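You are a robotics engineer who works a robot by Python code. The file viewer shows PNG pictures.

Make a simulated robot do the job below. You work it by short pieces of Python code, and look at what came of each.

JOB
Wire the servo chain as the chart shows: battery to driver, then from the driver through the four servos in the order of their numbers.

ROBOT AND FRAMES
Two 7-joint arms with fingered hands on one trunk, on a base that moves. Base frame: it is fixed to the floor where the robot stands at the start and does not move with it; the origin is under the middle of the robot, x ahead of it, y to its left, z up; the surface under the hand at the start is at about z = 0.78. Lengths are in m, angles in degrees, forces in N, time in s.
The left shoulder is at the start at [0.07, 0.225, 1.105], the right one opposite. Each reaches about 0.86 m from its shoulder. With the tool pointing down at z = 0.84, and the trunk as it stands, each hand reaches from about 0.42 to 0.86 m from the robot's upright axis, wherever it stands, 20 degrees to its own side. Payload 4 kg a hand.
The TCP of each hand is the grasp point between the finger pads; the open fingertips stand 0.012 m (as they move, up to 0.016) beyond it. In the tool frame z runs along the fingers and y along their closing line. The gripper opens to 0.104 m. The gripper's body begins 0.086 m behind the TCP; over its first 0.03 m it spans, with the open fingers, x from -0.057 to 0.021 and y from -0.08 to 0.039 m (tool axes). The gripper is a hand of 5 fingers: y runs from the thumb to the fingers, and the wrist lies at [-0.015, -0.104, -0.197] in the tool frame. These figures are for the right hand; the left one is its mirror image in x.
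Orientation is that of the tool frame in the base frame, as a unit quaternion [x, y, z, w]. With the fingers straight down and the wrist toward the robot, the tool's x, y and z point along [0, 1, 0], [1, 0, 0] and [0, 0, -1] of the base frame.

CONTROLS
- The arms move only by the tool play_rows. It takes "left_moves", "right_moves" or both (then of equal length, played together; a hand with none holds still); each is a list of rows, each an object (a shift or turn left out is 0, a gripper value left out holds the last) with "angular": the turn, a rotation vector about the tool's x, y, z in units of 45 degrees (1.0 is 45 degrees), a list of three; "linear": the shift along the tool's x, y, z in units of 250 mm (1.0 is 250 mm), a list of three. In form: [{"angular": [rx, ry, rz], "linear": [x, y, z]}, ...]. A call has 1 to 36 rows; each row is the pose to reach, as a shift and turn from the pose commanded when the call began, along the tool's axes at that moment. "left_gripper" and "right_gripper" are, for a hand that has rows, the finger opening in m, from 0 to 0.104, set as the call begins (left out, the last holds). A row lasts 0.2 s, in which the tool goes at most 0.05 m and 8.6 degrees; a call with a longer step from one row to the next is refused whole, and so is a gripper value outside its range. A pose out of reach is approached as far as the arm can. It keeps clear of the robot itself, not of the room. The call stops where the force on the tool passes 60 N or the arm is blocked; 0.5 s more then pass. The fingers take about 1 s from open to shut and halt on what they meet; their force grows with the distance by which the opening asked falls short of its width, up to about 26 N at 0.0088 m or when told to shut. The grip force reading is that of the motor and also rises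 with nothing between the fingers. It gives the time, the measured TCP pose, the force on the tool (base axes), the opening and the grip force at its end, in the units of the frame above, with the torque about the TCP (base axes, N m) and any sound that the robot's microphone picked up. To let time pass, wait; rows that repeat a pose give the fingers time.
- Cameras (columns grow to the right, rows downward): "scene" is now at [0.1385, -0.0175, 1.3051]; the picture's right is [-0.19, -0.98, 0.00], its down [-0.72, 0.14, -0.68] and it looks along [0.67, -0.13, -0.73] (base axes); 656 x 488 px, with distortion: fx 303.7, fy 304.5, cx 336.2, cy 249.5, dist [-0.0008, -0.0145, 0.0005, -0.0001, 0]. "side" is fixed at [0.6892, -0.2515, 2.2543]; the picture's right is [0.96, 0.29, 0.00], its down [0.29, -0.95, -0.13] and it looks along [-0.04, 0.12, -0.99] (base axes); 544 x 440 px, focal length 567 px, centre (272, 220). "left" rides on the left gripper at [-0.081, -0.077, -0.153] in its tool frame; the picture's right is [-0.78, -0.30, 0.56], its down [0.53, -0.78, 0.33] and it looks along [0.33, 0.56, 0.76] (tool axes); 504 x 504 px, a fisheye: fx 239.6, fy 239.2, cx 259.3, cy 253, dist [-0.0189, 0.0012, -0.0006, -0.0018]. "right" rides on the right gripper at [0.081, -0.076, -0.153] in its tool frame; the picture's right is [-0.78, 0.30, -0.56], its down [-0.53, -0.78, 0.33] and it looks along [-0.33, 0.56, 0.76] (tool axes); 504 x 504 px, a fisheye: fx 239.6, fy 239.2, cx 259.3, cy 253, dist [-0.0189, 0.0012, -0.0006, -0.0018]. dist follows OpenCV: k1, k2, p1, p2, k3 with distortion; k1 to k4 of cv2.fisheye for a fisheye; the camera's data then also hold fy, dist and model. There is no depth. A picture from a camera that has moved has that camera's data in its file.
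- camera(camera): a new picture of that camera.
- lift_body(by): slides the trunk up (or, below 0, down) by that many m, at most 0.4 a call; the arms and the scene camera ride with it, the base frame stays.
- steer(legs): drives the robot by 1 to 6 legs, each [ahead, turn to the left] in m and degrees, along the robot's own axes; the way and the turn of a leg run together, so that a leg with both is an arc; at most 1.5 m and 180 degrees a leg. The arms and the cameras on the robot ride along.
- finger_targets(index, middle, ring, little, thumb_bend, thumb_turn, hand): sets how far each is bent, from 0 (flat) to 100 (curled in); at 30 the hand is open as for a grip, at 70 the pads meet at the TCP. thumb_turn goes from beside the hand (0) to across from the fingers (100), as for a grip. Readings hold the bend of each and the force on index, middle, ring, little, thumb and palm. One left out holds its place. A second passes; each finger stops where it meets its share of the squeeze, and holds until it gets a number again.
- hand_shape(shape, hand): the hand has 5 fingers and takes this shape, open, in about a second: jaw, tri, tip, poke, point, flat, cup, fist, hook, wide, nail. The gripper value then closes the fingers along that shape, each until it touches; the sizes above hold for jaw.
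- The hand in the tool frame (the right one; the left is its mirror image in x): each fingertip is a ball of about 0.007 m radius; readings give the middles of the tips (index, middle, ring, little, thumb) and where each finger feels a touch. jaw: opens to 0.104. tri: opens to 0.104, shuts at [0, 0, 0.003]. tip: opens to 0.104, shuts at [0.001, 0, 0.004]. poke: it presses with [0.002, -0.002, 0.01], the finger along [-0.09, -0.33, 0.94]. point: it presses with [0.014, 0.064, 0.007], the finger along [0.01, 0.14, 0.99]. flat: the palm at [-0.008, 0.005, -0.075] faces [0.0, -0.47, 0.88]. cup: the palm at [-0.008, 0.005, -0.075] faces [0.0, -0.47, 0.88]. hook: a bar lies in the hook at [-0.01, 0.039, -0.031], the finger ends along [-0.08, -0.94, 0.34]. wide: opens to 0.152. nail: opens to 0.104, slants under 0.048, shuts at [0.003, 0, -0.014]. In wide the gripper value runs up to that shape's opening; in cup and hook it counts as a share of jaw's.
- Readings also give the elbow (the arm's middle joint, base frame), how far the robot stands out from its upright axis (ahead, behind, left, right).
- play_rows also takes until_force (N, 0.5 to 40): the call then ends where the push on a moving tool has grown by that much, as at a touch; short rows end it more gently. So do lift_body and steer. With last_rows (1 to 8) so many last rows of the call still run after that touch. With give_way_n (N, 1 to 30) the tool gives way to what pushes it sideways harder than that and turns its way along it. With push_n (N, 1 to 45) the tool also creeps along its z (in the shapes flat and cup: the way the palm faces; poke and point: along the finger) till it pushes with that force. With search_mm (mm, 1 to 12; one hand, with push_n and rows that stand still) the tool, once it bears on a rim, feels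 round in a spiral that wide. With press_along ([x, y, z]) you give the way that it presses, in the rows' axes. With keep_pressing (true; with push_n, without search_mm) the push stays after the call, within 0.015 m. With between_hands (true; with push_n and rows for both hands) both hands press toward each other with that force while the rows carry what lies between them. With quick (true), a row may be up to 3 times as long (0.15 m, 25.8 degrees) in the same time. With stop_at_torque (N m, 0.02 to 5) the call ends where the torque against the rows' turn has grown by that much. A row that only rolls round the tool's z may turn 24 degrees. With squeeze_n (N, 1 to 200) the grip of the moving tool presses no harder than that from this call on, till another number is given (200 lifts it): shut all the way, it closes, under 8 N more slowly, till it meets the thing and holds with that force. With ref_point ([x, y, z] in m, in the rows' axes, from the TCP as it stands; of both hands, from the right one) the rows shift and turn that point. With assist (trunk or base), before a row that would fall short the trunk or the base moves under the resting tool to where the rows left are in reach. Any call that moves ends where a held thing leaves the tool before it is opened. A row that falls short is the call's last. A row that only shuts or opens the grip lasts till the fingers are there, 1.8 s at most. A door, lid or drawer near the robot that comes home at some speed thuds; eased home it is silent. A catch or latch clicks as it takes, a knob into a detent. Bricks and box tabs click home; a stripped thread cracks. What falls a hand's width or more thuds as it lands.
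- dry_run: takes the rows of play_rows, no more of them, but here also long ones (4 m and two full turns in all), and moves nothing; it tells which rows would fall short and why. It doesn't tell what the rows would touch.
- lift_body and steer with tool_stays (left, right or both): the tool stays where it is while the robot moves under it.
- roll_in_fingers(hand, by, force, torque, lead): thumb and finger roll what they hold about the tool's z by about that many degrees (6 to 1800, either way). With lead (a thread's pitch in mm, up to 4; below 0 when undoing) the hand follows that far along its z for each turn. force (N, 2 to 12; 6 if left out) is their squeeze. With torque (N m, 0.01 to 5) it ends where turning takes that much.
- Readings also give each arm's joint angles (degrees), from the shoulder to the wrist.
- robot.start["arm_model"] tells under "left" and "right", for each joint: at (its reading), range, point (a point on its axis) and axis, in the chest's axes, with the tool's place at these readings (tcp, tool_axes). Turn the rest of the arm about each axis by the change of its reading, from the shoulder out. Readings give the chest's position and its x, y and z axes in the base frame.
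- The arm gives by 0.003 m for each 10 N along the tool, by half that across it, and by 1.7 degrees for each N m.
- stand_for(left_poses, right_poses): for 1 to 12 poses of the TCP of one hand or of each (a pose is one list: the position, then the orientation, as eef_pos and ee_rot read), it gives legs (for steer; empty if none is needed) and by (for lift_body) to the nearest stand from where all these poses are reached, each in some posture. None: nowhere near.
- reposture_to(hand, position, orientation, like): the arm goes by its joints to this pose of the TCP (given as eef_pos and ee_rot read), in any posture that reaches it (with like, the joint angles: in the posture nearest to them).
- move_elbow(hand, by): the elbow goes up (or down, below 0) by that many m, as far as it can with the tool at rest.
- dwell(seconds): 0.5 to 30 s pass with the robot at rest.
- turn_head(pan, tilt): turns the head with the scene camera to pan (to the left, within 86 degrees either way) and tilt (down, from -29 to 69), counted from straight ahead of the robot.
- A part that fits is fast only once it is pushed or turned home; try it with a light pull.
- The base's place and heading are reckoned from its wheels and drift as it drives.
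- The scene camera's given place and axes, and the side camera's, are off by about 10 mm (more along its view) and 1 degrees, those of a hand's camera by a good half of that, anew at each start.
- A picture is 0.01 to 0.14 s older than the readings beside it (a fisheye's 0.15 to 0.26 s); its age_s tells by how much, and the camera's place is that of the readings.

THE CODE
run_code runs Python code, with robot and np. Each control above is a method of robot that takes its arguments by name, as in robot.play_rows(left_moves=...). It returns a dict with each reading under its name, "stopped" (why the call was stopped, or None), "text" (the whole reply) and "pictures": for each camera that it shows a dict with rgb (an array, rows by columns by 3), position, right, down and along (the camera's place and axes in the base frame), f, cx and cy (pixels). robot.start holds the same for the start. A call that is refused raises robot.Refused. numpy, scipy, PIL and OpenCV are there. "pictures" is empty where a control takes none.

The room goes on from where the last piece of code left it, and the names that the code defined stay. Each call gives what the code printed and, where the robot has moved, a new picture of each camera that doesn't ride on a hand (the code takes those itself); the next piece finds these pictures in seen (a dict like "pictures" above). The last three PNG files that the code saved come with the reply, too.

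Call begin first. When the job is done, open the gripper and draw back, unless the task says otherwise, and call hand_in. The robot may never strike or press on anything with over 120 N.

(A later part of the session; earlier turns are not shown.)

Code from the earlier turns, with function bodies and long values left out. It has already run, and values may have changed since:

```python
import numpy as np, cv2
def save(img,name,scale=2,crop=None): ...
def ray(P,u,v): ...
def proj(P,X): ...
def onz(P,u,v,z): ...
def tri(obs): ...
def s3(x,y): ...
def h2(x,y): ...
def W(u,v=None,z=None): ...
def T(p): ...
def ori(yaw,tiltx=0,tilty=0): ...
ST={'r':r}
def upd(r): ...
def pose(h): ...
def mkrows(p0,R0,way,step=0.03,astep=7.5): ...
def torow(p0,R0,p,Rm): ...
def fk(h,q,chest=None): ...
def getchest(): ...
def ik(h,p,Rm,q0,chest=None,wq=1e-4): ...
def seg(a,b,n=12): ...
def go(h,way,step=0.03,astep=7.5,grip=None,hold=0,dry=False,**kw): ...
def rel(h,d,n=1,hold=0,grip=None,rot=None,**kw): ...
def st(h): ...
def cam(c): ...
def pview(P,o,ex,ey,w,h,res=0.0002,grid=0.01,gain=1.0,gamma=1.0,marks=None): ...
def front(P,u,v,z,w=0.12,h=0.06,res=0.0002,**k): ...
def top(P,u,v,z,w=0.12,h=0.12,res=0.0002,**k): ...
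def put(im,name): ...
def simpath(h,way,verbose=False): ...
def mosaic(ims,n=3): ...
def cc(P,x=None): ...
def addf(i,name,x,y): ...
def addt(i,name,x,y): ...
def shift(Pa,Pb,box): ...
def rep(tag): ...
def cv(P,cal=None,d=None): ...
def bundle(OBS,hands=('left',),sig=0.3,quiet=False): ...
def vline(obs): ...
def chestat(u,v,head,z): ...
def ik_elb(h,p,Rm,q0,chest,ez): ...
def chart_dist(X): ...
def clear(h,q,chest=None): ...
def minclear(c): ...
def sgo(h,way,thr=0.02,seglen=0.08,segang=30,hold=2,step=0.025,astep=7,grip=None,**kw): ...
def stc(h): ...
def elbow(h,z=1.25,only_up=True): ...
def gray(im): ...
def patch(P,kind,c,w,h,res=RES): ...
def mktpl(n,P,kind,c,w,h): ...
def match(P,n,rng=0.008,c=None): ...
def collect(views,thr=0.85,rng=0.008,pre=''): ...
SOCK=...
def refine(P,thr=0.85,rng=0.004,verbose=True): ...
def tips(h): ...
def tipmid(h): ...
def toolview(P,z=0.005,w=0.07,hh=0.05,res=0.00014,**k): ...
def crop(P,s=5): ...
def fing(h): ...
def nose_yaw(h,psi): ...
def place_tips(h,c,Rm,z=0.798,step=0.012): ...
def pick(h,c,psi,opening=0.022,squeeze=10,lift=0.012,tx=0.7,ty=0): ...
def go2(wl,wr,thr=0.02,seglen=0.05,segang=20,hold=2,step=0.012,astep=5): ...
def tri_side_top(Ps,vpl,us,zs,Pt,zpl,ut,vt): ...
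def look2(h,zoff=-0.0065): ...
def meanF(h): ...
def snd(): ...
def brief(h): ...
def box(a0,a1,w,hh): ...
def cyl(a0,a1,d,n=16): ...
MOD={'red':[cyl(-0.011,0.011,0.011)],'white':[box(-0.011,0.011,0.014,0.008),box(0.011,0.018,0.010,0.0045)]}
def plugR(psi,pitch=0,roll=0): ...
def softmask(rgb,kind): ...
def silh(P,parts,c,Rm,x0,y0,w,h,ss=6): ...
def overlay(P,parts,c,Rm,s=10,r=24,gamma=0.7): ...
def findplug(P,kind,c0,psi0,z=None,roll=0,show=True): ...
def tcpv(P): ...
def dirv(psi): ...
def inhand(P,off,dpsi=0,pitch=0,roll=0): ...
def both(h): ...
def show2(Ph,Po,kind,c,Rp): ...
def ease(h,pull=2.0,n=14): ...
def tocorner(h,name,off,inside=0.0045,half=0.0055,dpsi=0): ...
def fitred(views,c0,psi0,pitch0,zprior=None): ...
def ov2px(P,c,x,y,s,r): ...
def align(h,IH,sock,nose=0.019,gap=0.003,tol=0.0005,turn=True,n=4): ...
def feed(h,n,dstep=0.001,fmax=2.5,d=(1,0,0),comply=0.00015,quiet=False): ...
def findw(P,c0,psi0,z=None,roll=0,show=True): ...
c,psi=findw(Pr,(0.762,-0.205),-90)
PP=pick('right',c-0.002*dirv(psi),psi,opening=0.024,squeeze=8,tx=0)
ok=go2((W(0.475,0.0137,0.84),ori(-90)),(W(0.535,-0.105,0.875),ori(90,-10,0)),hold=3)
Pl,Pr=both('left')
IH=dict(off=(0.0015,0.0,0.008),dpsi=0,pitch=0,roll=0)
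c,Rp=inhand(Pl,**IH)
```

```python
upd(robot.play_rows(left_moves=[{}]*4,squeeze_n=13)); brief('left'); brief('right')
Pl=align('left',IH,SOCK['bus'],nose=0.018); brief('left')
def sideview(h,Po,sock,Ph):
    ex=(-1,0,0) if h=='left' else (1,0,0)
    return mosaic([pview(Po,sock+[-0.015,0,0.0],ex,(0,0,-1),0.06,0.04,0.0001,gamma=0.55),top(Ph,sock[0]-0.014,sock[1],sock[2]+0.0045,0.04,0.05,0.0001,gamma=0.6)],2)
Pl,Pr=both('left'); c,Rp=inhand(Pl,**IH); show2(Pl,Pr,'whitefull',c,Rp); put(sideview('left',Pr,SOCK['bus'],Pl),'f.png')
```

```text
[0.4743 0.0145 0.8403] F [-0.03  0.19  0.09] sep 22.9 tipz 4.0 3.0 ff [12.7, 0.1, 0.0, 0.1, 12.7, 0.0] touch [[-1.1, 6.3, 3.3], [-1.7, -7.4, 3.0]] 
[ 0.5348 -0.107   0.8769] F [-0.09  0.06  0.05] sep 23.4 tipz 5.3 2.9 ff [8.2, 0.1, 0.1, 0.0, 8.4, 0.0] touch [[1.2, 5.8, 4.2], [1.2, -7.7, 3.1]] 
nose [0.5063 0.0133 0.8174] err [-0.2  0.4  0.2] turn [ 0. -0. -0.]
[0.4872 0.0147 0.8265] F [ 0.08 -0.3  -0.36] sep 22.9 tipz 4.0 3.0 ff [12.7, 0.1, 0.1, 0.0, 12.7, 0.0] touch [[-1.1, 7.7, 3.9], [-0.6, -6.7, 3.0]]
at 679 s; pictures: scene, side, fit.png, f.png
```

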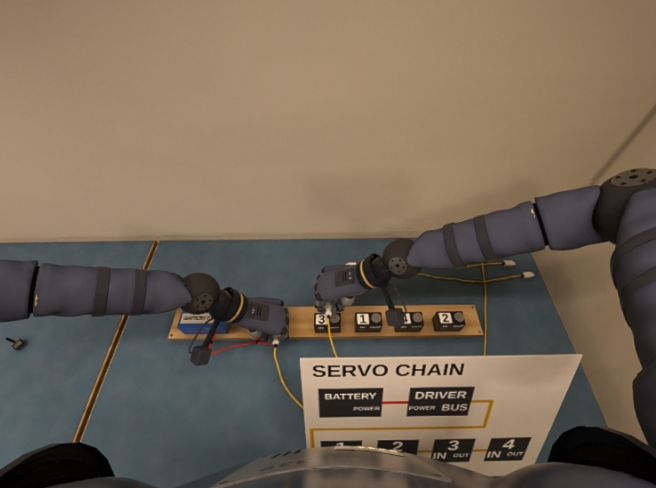

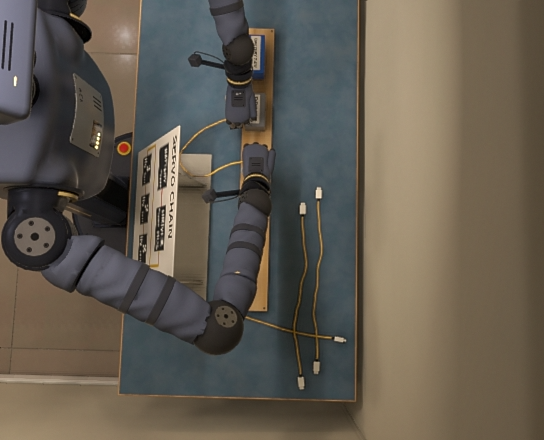

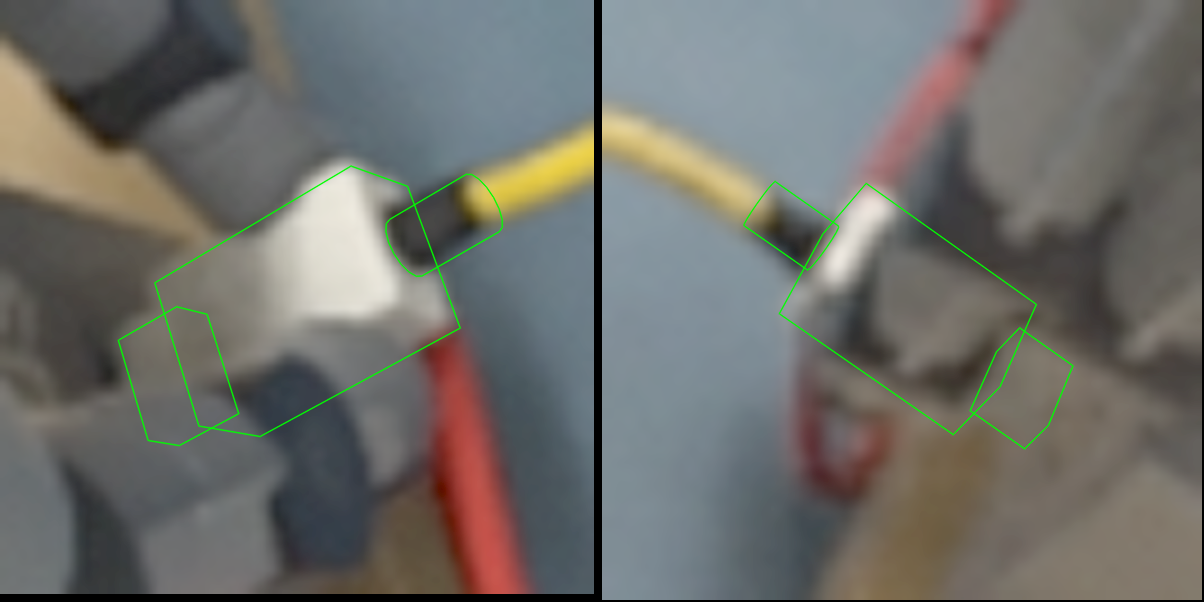

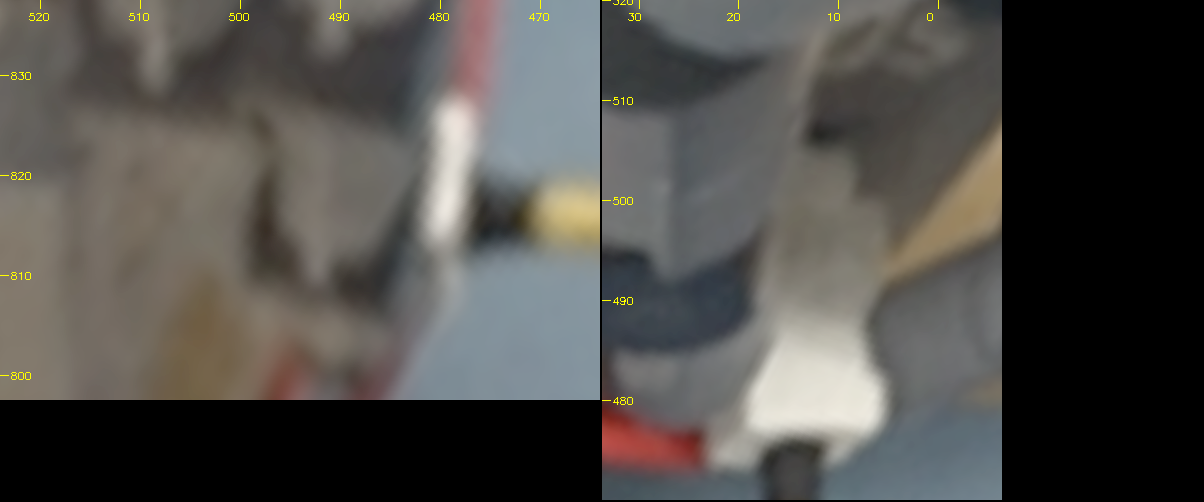

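```python
IH['off']=(0.0015,-0.0009,0.008)
rel('left',[0,0.0013,0],n=1,hold=2)
feed('left',8,fmax=3.5)
Pl,Pr=both('left'); c,Rp=inhand(Pl,**IH); print(c+0.018*Rp[:,0]); show2(Pl,Pr,'whitefull',c,Rp); put(sideview('left',Pr,SOCK['bus'],Pl),'f.png')
```

```text
488.1:(-0.0 -0.0 -0.1) 489.3:(-0.3 -0.1 -0.1) 490.9:(-0.7 0.1 -0.5) 490.6:(-1.6 -0.4 -0.3) 491.2:(-2.5 -0.3 0.1) 491.9:(-3.9 -0.6 0.6)
[0.4919 0.0151 0.8256] F [-3.94 -0.56  0.57] sep 22.9 tipz 4.0 3.0 ff [12.5, 0.0, 0.0, 0.0, 12.3, 0.1] touch [[-1.2, 7.1, 3.7], [-0.8, -6.9, 3.0]] 
[0.5108 0.0134 0.8175]
at 685 s; pictures: scene, side, fit.png, f.png
```

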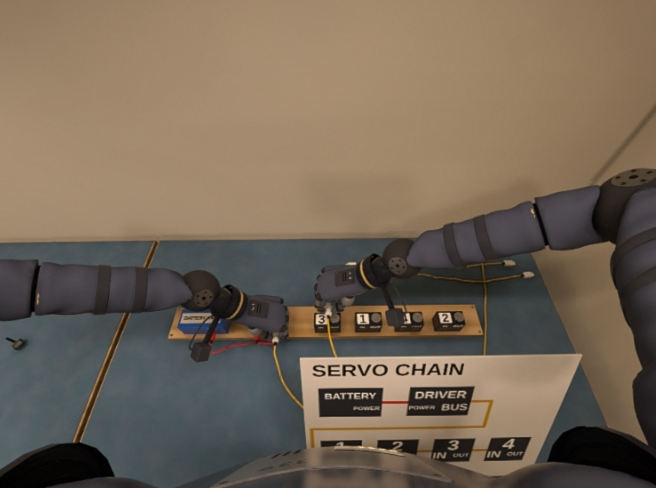

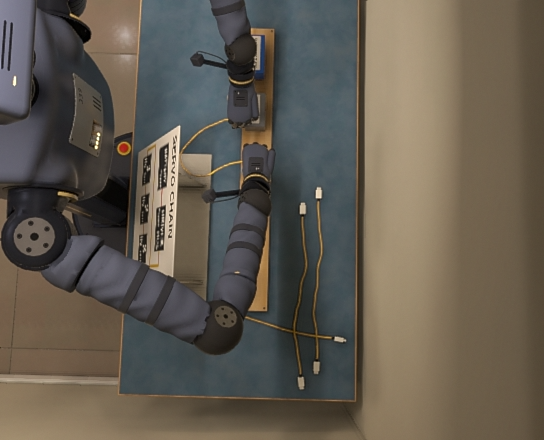

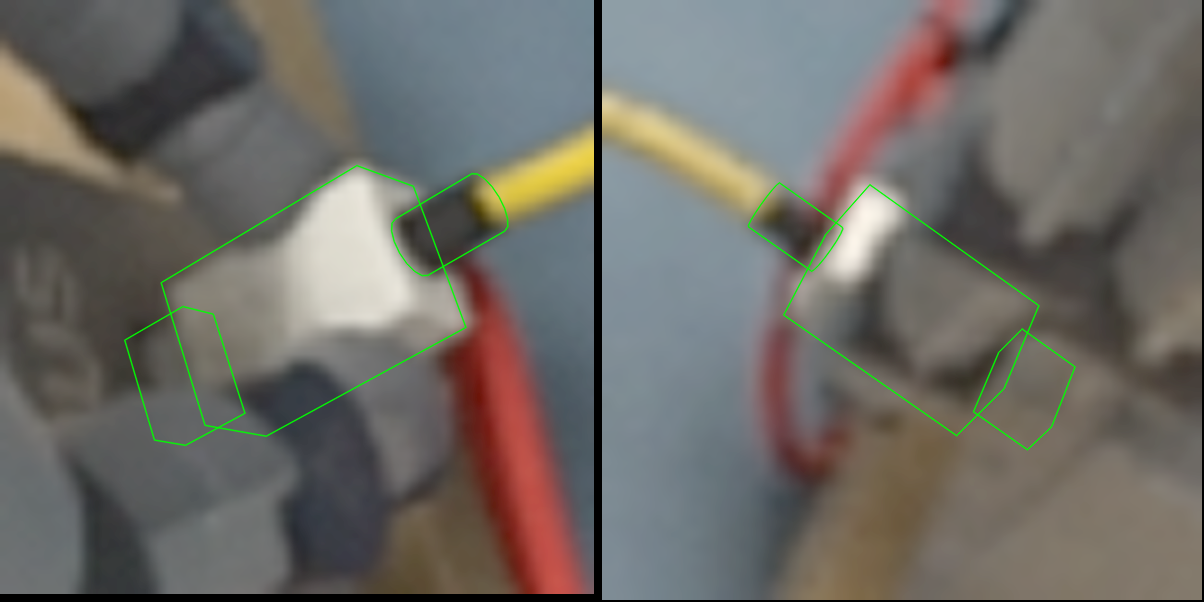

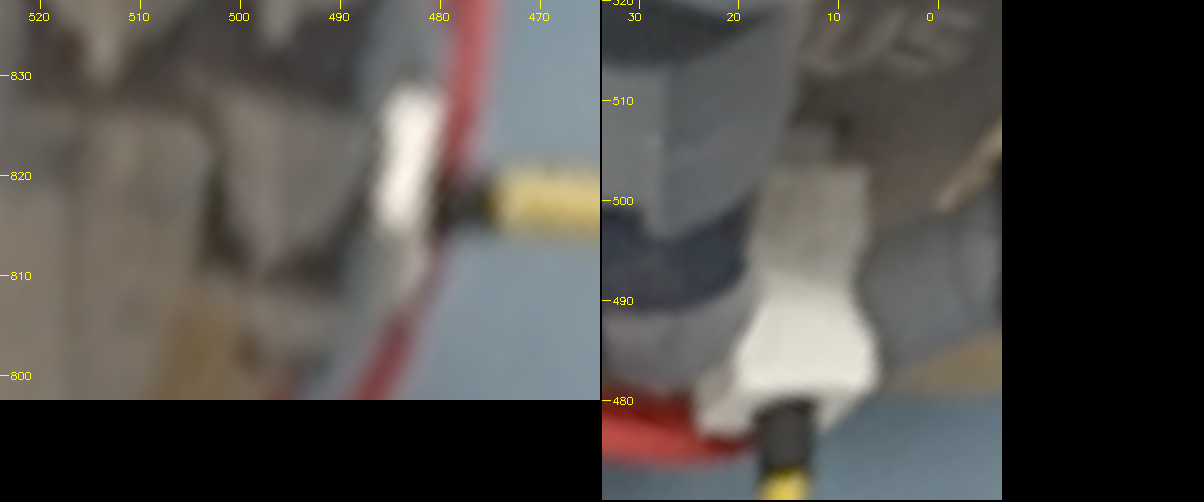

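```python
ok=feed('left',14,fmax=9)
Pl,Pr=both('left'); c,Rp=inhand(Pl,**IH); print(c+0.018*Rp[:,0]); show2(Pl,Pr,'whitefull',c,Rp); put(sideview('left',Pr,SOCK['bus'],Pl),'f.png')
```

```text
492.1:(-4.4 -1.0 0.5) 491.7:(-5.6 -0.5 0.8) 493.7:(-5.7 -0.3 0.3) 494.1:(-6.2 1.5 0.8) 494.6:(-7.0 0.3 0.5) 496.2:(-7.2 -0.6 0.6) 496.5:(-7.4 -1.3 1.1) 497.9:(-8.2 -1.0 1.1) 497.8:(-8.2 -3.9 0.9)
[0.4978 0.0138 0.8285] F [-8.24 -3.93  0.9 ] sep 23.0 tipz 4.1 2.6 ff [14.2, 0.0, 0.0, 0.1, 11.1, 0.0] touch [[-1.2, 7.2, 4.2], [-4.0, -6.3, 3.1]] 
[0.5169 0.0119 0.8189]
at 694 s; pictures: scene, side, fit.png, f.png
```

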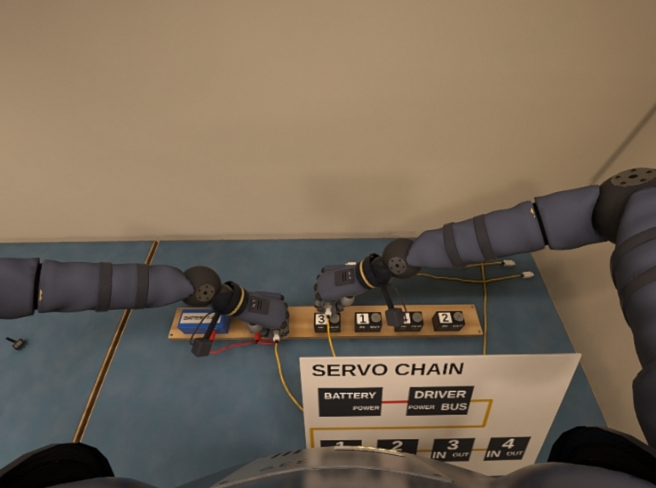

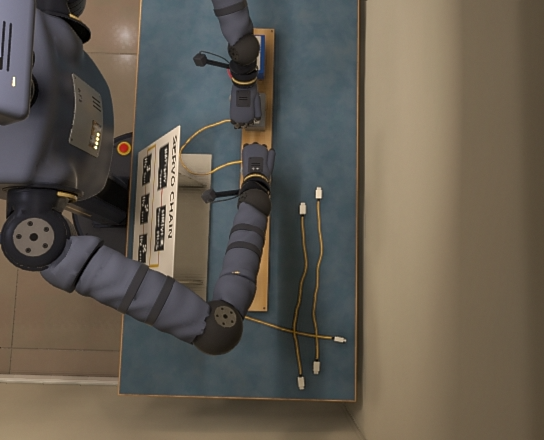

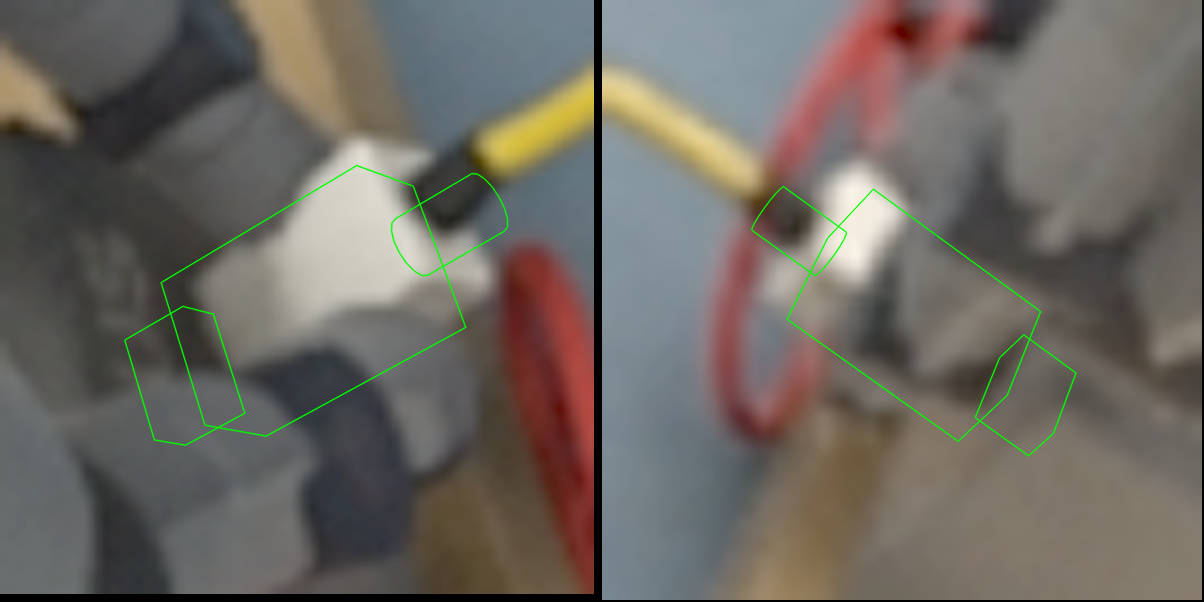

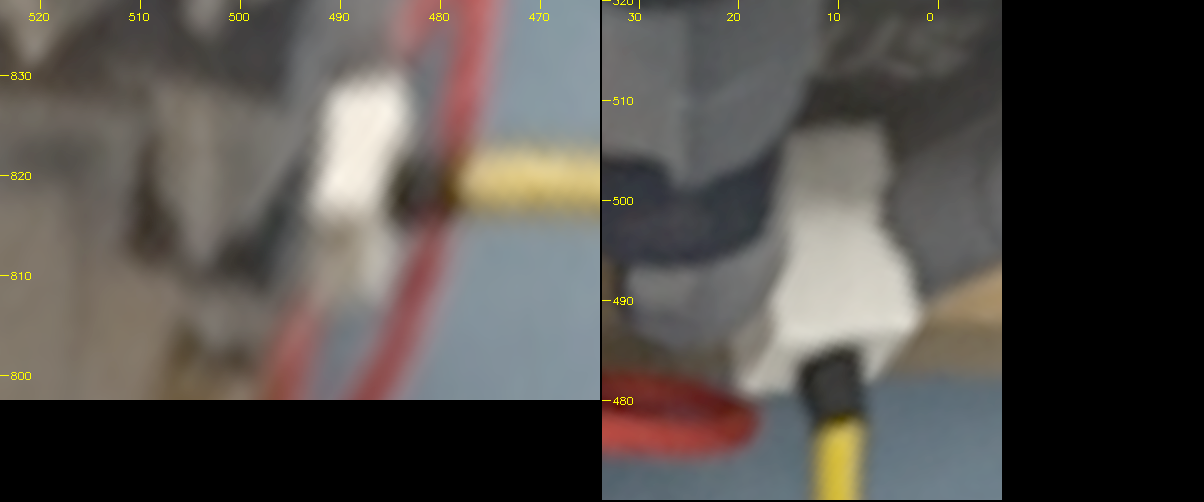

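```python
import inspect
Ph,Po=both('left')
put(sideview('left',Po,np.array(SOCK['bus']),Ph),'sv.png')
st('left'); st('right')
```

```text
left t 693.9 uvz [0.4978 0.0138 0.8285] yaw -90.0 zax [-0.006 -0.001 -1.   ] F [-8.7 -4.1  0.3] w 0.0081 gf 13.3 q [68.0, 48.0, -116.0, 104.0, 96.0, -24.0, -50.0] elb [0.409 0.345 1.21 ]
right t 693.9 uvz [ 0.5344 -0.1066  0.8766] yaw 90.1 zax [ 0.002  0.177 -0.984] F [ 0.3 -0.2 -0.1] w 0.0082 gf 7.6 q [79.0, 29.0, -123.0, 101.0, 107.0, -10.0, -43.0] elb [ 0.494 -0.485  1.237]
at 694 s; pictures: sv.png
```

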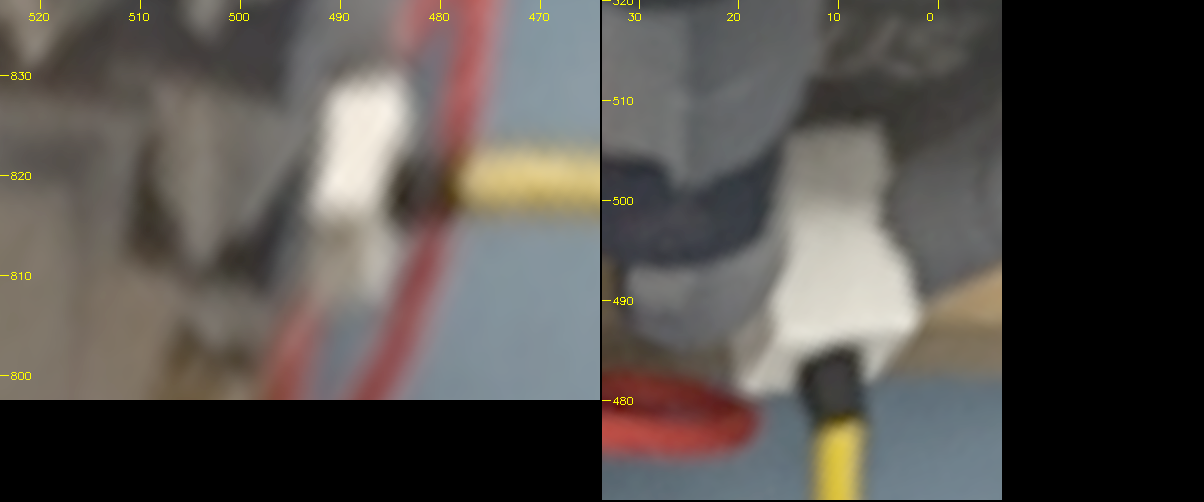

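```python
fing('left'); print(tips('left'))
print(ST['r']['text'][:2500])
put(mosaic([crop(Ph,4),crop(Po,4)],2),'a.png')
save(Po['rgb'],'b.png',2)
```

```text
tips [-0.0012, 0.0119, 0.0041] [-0.0034, -0.0111, 0.0026] forces [14.2, 0.0, 0.0, 0.1, 11.1, 0.0] bend [65.0, 100.0, 100.0, 100.0, 67.0, 100.0] w 0.0081 gf 13.3 touch [[-0.0012, 0.0072, 0.0042], None, None, None, [-0.004, -0.0063, 0.0031]]
(array([0.4966, 0.0019, 0.8244]), array([0.4944, 0.0249, 0.8259]))
time_s: 693.9
left_eef_pos: [0.476, 0.1463, 0.8285]
left_ee_rot: [0.991, 0.135, -0.003, 0.001]
left_ft_force: [-7.3, -6.3, 0.3]
left_mean force: [-6.89, -5.99, 0.9]
left_torque: [-0.05, 0.04, -0.03]
left_grip_width: 0.0081
left_grip_force: 13.3
left_shape: tip
left_bend: [65.0, 100.0, 100.0, 100.0, 67.0, 100.0]
left_finger forces: [14.2, 0.0, 0.0, 0.1, 11.1, 0.0]
left_fingertips: [[-0.0012, 0.0119, 0.0041], [0.0094, -0.0016, -0.0585], [0.0254, -0.0038, -0.0659], [0.037, -0.0047, -0.0695], [-0.0034, -0.0111, 0.0026]]
left_touch: [[-0.0012, 0.0072, 0.0042], -, -, -, [-0.004, -0.0063, 0.0031]]
left_joint angles: [68.5, 48.4, -116.4, 104.5, 95.9, -23.8, -50.4]
left_elbow: [0.3016, 0.442, 1.2101]
right_eef_pos: [0.5434, 0.0401, 0.8766]
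right_ee_rot: [-0.135, 0.987, 0.088, -0.011]
right_ft_force: [0.3, -0.1, -0.1]
right_mean force: [0.35, -0.15, 0.1]
right_torque: [0.0, 0.0, -0.03]
right_grip_width: 0.0082
right_grip_force: 7.6
right_shape: tip
right_bend: [66.0, 100.0, 100.0, 100.0, 65.0, 100.0]
right_finger forces: [8.3, 0.0, 0.0, 0.0, 8.3, 0.1]
right_fingertips: [[0.0006, 0.0103, 0.0053], [-0.0076, -0.0022, -0.0576], [-0.0251, -0.0057, -0.0661], [-0.0376, -0.0055, -0.0717], [0.0011, -0.0135, 0.0028]]
right_touch: [[0.0009, 0.0059, 0.0041], -, -, -, [0.0012, -0.0085, 0.0024]]
right_joint angles: [78.9, 29.2, -123.3, 100.7, 107.4, -10.0, -42.7]
right_elbow: [0.6057, -0.3353, 1.2374]
left joints allow a turn about the tool's z of: [130.0, 0.0]
trunk travel left (down, up): [-0.799, 0.141]
robot x, y, heading: [0.161, -0.0848, 16.4]
stands out: [0.47, 0.27, 0.537, 0.449]
chest position: [0.1572, -0.0839, 1.3042]
chest axes: [[0.9593, 0.2822, 0.0011], [-0.2822, 0.9593, 0.0005], [-0.0009, -0.0008, 1.0]]
head pan, tilt: [0.0, 54.9]
at 694 s; pictures: a.png, b.png
```

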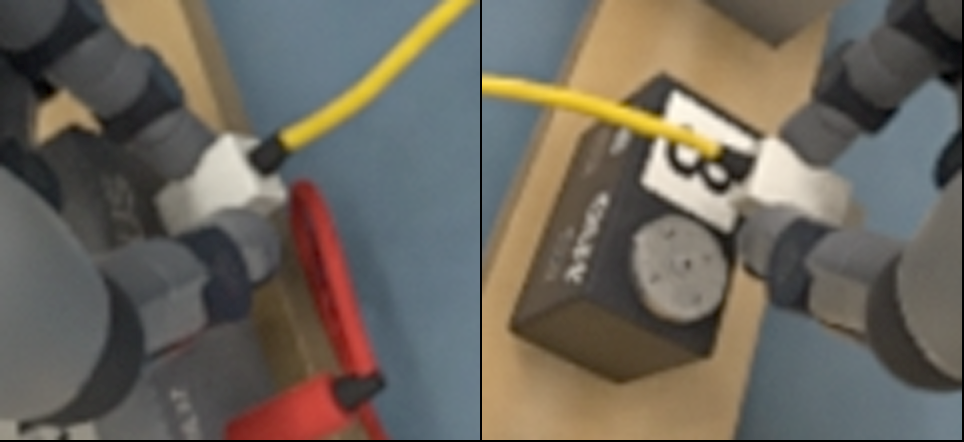

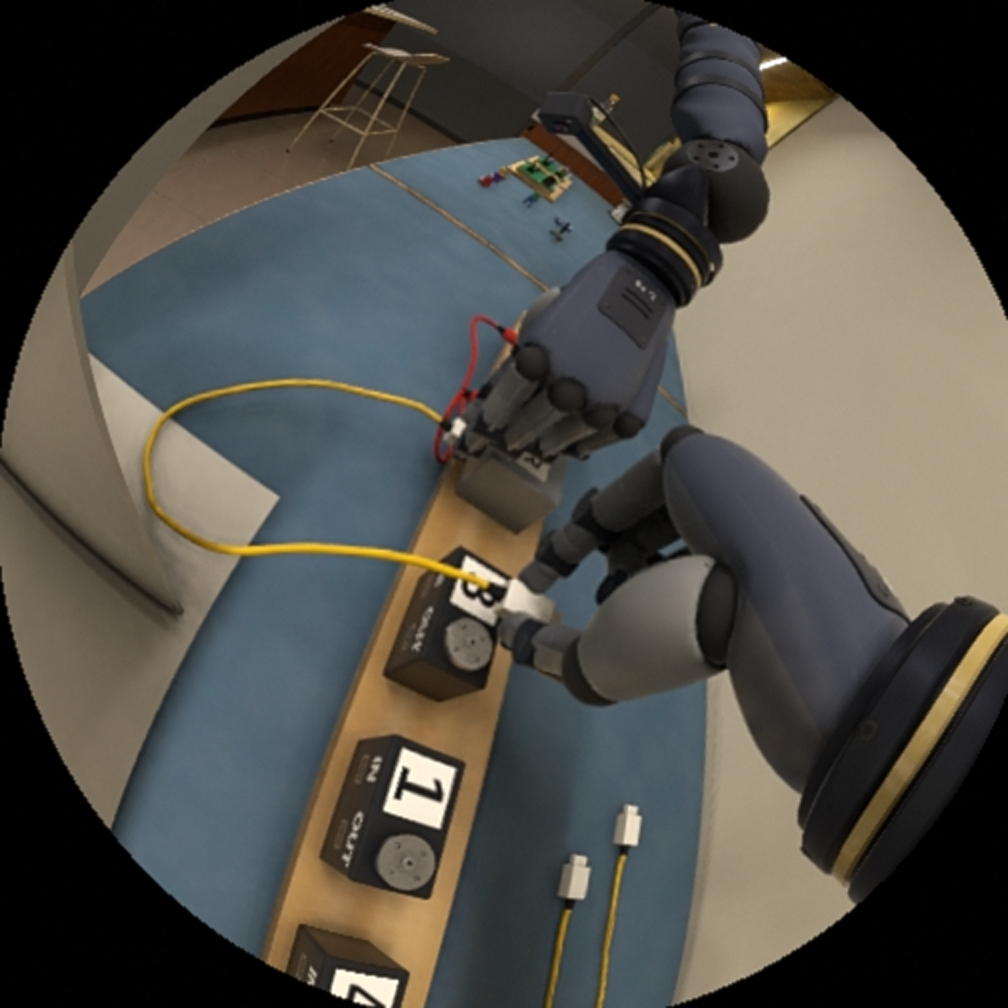

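```python
def stepsd(h,L,fmax=14):
    for d in L:
        r=rel(h,np.array(d)/1000.,n=1,hold=3); F=meanF(h); s=snd()
        print(d,T(pose(h)[0]).round(4),F,ST['r'][h+'_finger forces'],s or '')
        if r['stopped'] or s or np.linalg.norm(F)>fmax: return bool(s)
    return False
sn=stepsd('left',[(0,0,-1),(0,1,0),(0,1,-0.5),(0,1,0)])
Ph,Po=both('left')
put(sideview('left',Po,np.array(SOCK['bus']),Ph),'sv.png')
```

```text
(0, 0, -1) [0.4977 0.0143 0.8259] [-8.89 -3.8   1.67] [14.5, 0.0, 0.0, 0.0, 11.7, 0.0] 
(0, 1, 0) [0.4993 0.0155 0.8261] [-6.77 -0.82  1.65] [12.8, 0.0, 0.0, 0.0, 11.7, 0.0] 
(0, 1, -0.5) [0.4994 0.0157 0.8257] [-6.02 -0.79  2.15] [13.3, 0.0, 0.0, 0.0, 11.6, 0.0] 
(0, 1, 0) [0.4999 0.0173 0.826 ] [-5.22 -2.47  1.2 ] [14.5, 0.0, 0.0, 0.1, 11.6, 0.0]
at 698 s; pictures: scene, side, sv.png
```

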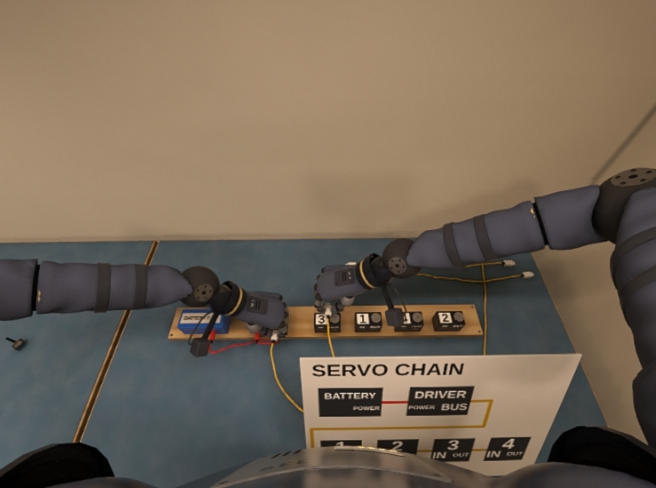

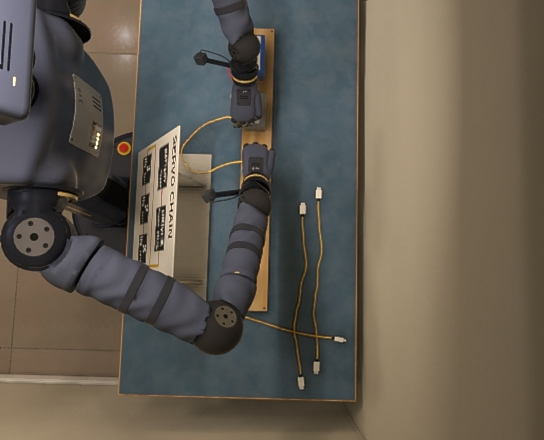

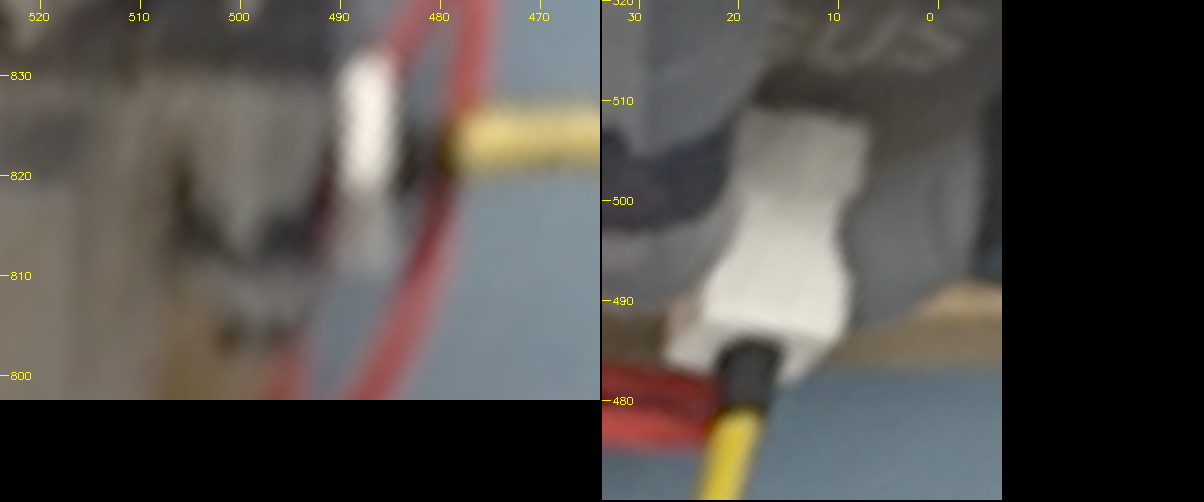

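```python
sn=stepsd('left',[(0,-1.5,0),(1,0,0),(1,0,0),(1,0,0),(1,0,0)],fmax=10.5)
Ph,Po=both('left')
put(sideview('left',Po,np.array(SOCK['bus']),Ph),'sv.png')
```

```text
(0, -1.5, 0) [0.4986 0.0178 0.8261] [-5.43 -0.81  2.  ] [13.9, 0.0, 0.1, 0.0, 12.3, 0.1] 
(1, 0, 0) [0.4988 0.0175 0.8262] [-5.38 -0.46  1.28] [13.4, 0.1, 0.0, 0.0, 12.5, 0.0] 
(1, 0, 0) [0.5001 0.0162 0.8247] [-6.72 -0.08  1.85] [13.6, 0.0, 0.0, 0.0, 12.6, 0.0] ['heard: snap']
at 700 s; pictures: scene, side, sv.png
```

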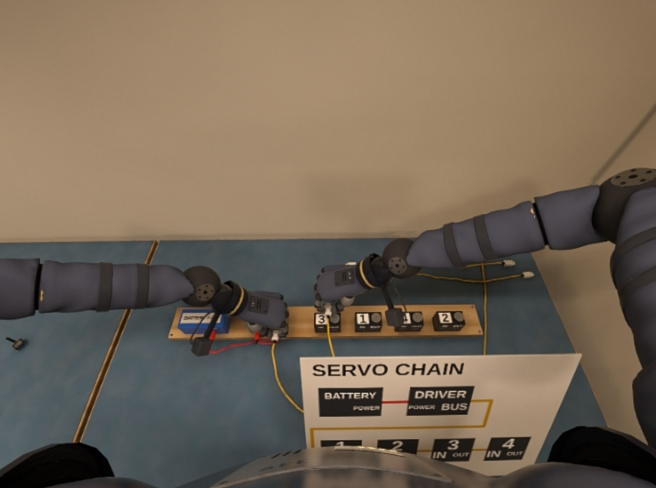

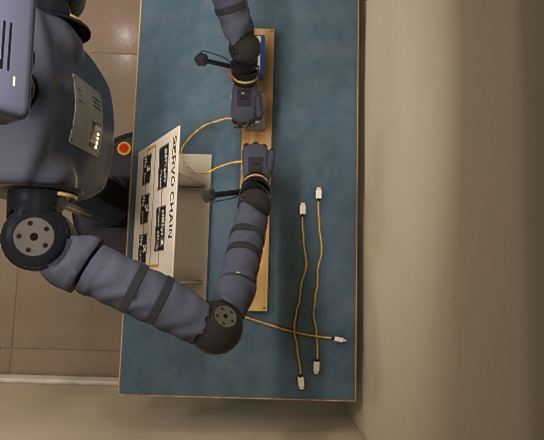

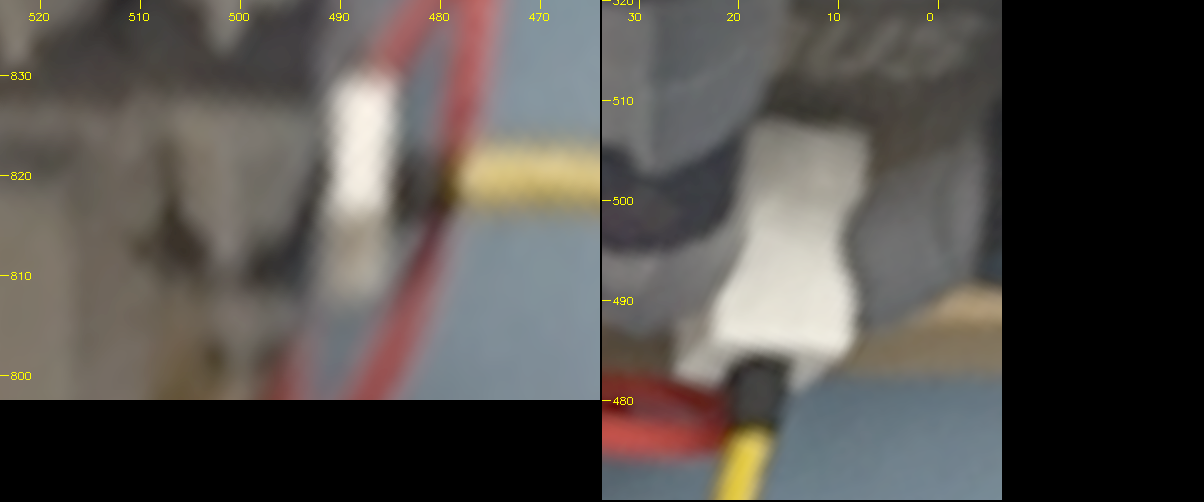

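```python
ease('left')
Ph,Po=both('left')
put(sideview('left',Po,np.array(SOCK['bus']),Ph),'sv.png')
st('left')
```

```text
[0.4987 0.0157 0.8256] F [ 3.48 -0.71  0.  ] sep 22.6 tipz 3.8 2.3 ff [12.6, 0.0, 0.0, 0.0, 12.3, 0.0] touch [[-3.6, 7.6, 3.9], [-3.7, -6.8, 3.1]] 
[0.4999 0.0153 0.8248] F [-0.07 -0.6   0.47] sep 22.9 tipz 3.8 2.7 ff [13.1, 0.0, 0.1, 0.0, 12.4, 0.0] touch [[-4.4, 6.8, 3.3], [-4.0, -7.1, 3.5]] 
left t 705.7 uvz [0.4999 0.0153 0.8248] yaw -89.9 zax [-0.002  0.002 -1.   ] F [ 0.2 -0.4  0.6] w 0.0075 gf 12.9 q [70.0, 48.0, -118.0, 105.0, 96.0, -23.0, -50.0] elb [0.41  0.339 1.212]
at 706 s; pictures: scene, side, sv.png
```

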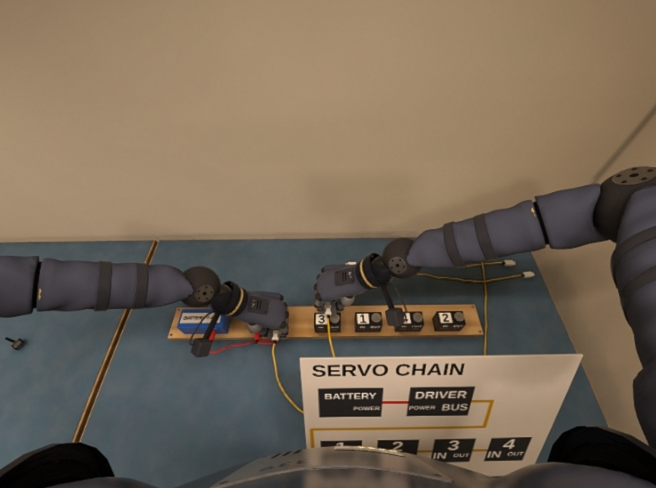

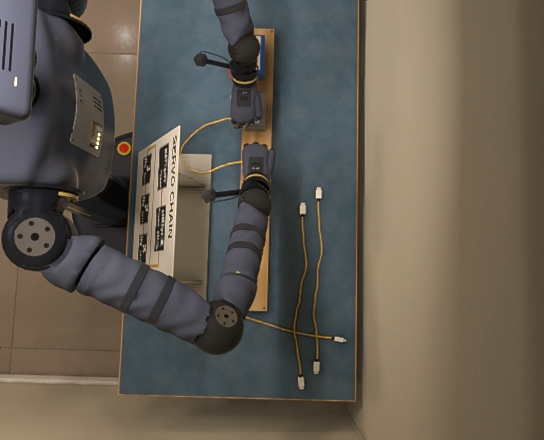

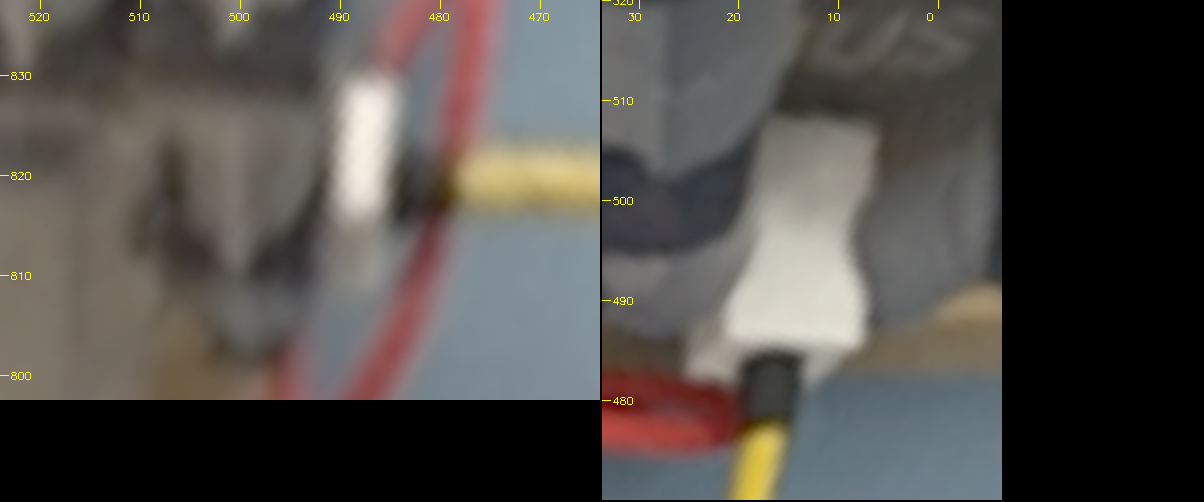

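```python
upd(robot.play_rows(left_moves=[{}]*4,left_gripper=0.018)); brief('left')
rel('left',[0,0,0.012],n=3,hold=1,until_force=3); brief('left')
rel('left',[0.015,0,0.02],n=3,hold=2); brief('left')
Ph,Po=both('left')
put(sideview('left',Po,np.array(SOCK['bus']),Ph),'sv.png')
put(mosaic([crop(Ph,4),crop(Po,4)],2),'a.png')
c,Rp=inhand(Po,(0.001,-0.002,0.008))
print(c)
put(overlay(Po,MOD['whitefull'],c,Rp,s=10,r=35),'fit.png')
```

```text
[0.5004 0.0156 0.8247] F [-0.19 -0.16  0.07] sep 34.1 tipz 3.7 3.1 ff [0.0, 0.0, 0.0, 0.1, 0.0, 0.0] touch [None, None] 
[0.5007 0.0159 0.8364] F None sep 34.1 tipz 3.7 3.1 ff [0.0, 0.0, 0.1, 0.0, 0.0, 0.1] touch [None, None] 
[0.5149 0.0158 0.8574] F [0.06 0.11 0.32] sep 33.1 tipz 3.9 3.1 ff [0.1, 0.0, 0.0, 0.0, 0.1, 0.1] touch [None, None] 
[ 0.5354 -0.1068  0.868 ]
at 710 s; pictures: scene, side, sv.png, a.png, fit.png
```

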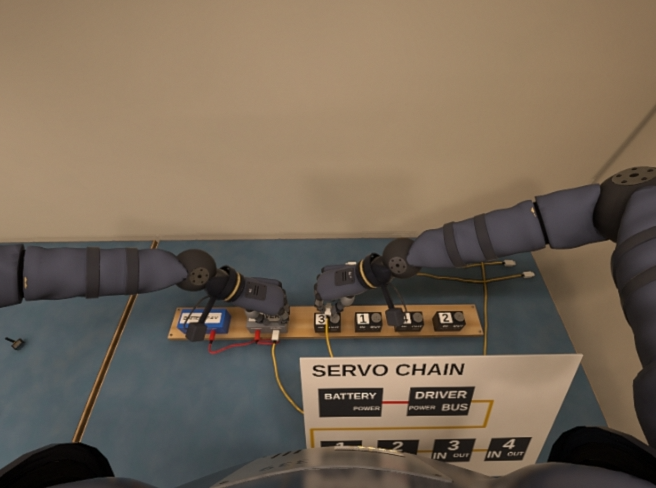

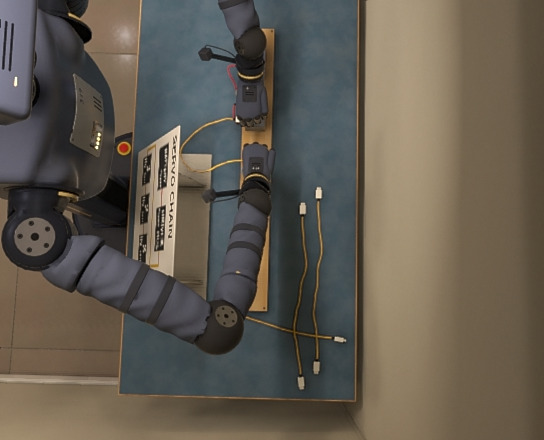

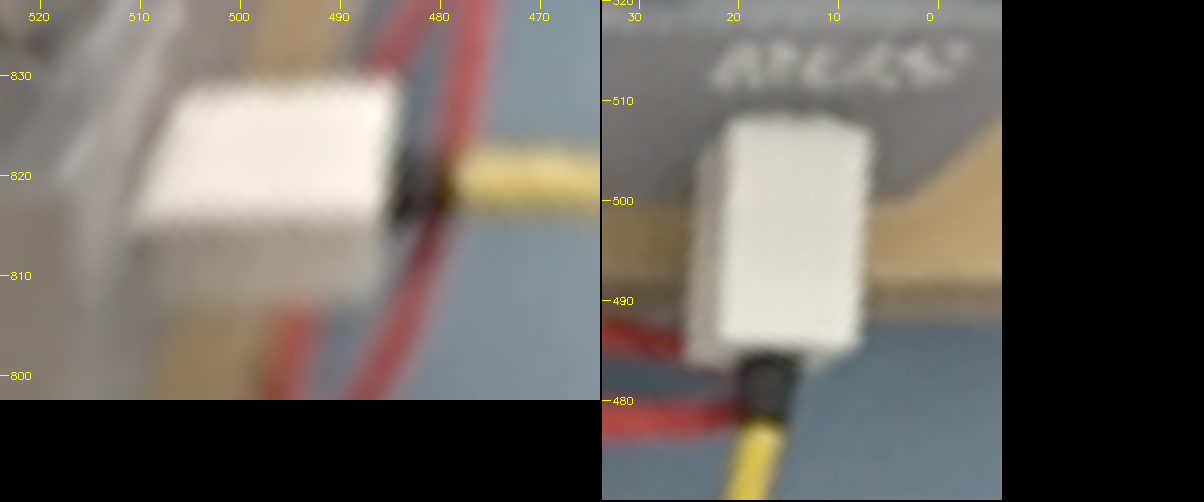

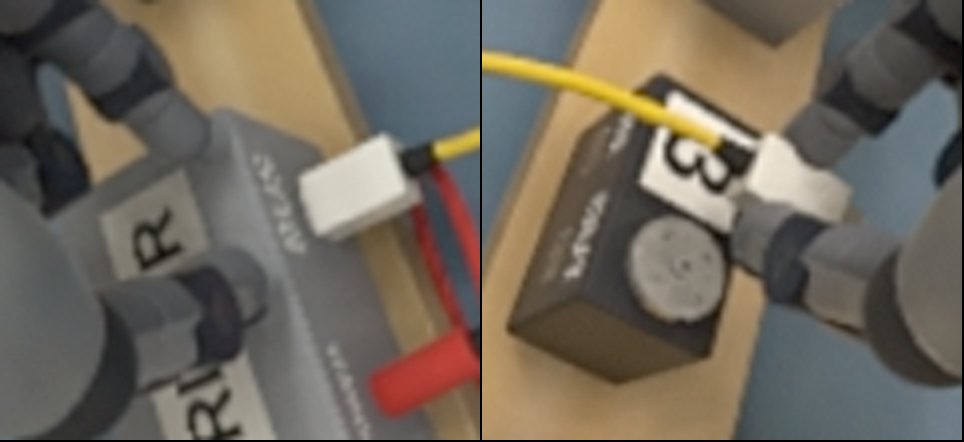

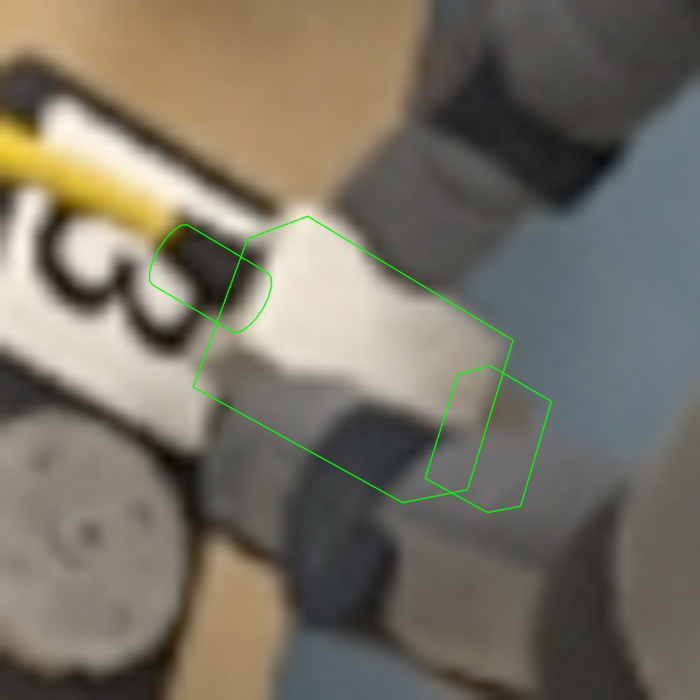

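```python
rel('left',[0.015,0,0.015],n=2,hold=1)
ok=sgo('right',(W(0.525,-0.185,0.868),ori(90,0,0)),thr=0.012,step=0.012,astep=4); print(ok); st('right')
ok=sgo('right',(W(0.492,-0.185,0.856),ori(90,0,0)),thr=0.008,step=0.008); print(ok); st('right')
print(clear('right',ST['r']['right_joint angles']))
ok=sgo('left',(W(0.535,-0.07,0.872),ori(-90,-15,0)),thr=0.012,step=0.015); print(ok); st('left')
Ph,Po=both('right')
IHR=dict(off=(0.0005,-0.001,0.0075),dpsi=0,pitch=0,roll=0)
c,Rp=inhand(Ph,**IHR); print(c)
show2(Ph,Po,'whitefull',c,Rp)
put(mosaic([Ph['rgb'],Po['rgb']],2),'a.png')
```

```text
True
right t 713.9 uvz [ 0.5262 -0.1833  0.8656] yaw 90.0 zax [ 0.  0. -1.] F [0.2 0.1 0.6] w 0.0068 gf 8.2 q [84.0, 35.0, -129.0, 106.0, 91.0, -16.0, -29.0] elb [ 0.485 -0.519  1.265]
True
right t 715.4 uvz [ 0.4901 -0.1848  0.8572] yaw 90.0 zax [-0.002  0.    -1.   ] F [0.3 0.6 0.8] w 0.0077 gf 8.2 q [77.0, 40.0, -123.0, 112.0, 72.0, -20.0, -14.0] elb [ 0.462 -0.539  1.229]
{'up': (0.144, 0.184), 'fore': (0.075, 0.194), 'wrist': (0.074, 0.273), 'cam': (0.009, 0.384)}
True
left t 717.6 uvz [ 0.5352 -0.0689  0.8711] yaw -89.9 zax [-0.005 -0.255 -0.967] F [ 0.2 -0.9 -0.1] w 0.0186 gf 0.2 q [61.0, 44.0, -101.0, 100.0, 116.0, -26.0, -68.0] elb [0.41  0.322 1.178]
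[ 0.4912 -0.1868  0.8495]
at 718 s; pictures: scene, side, fit.png, a.png
```

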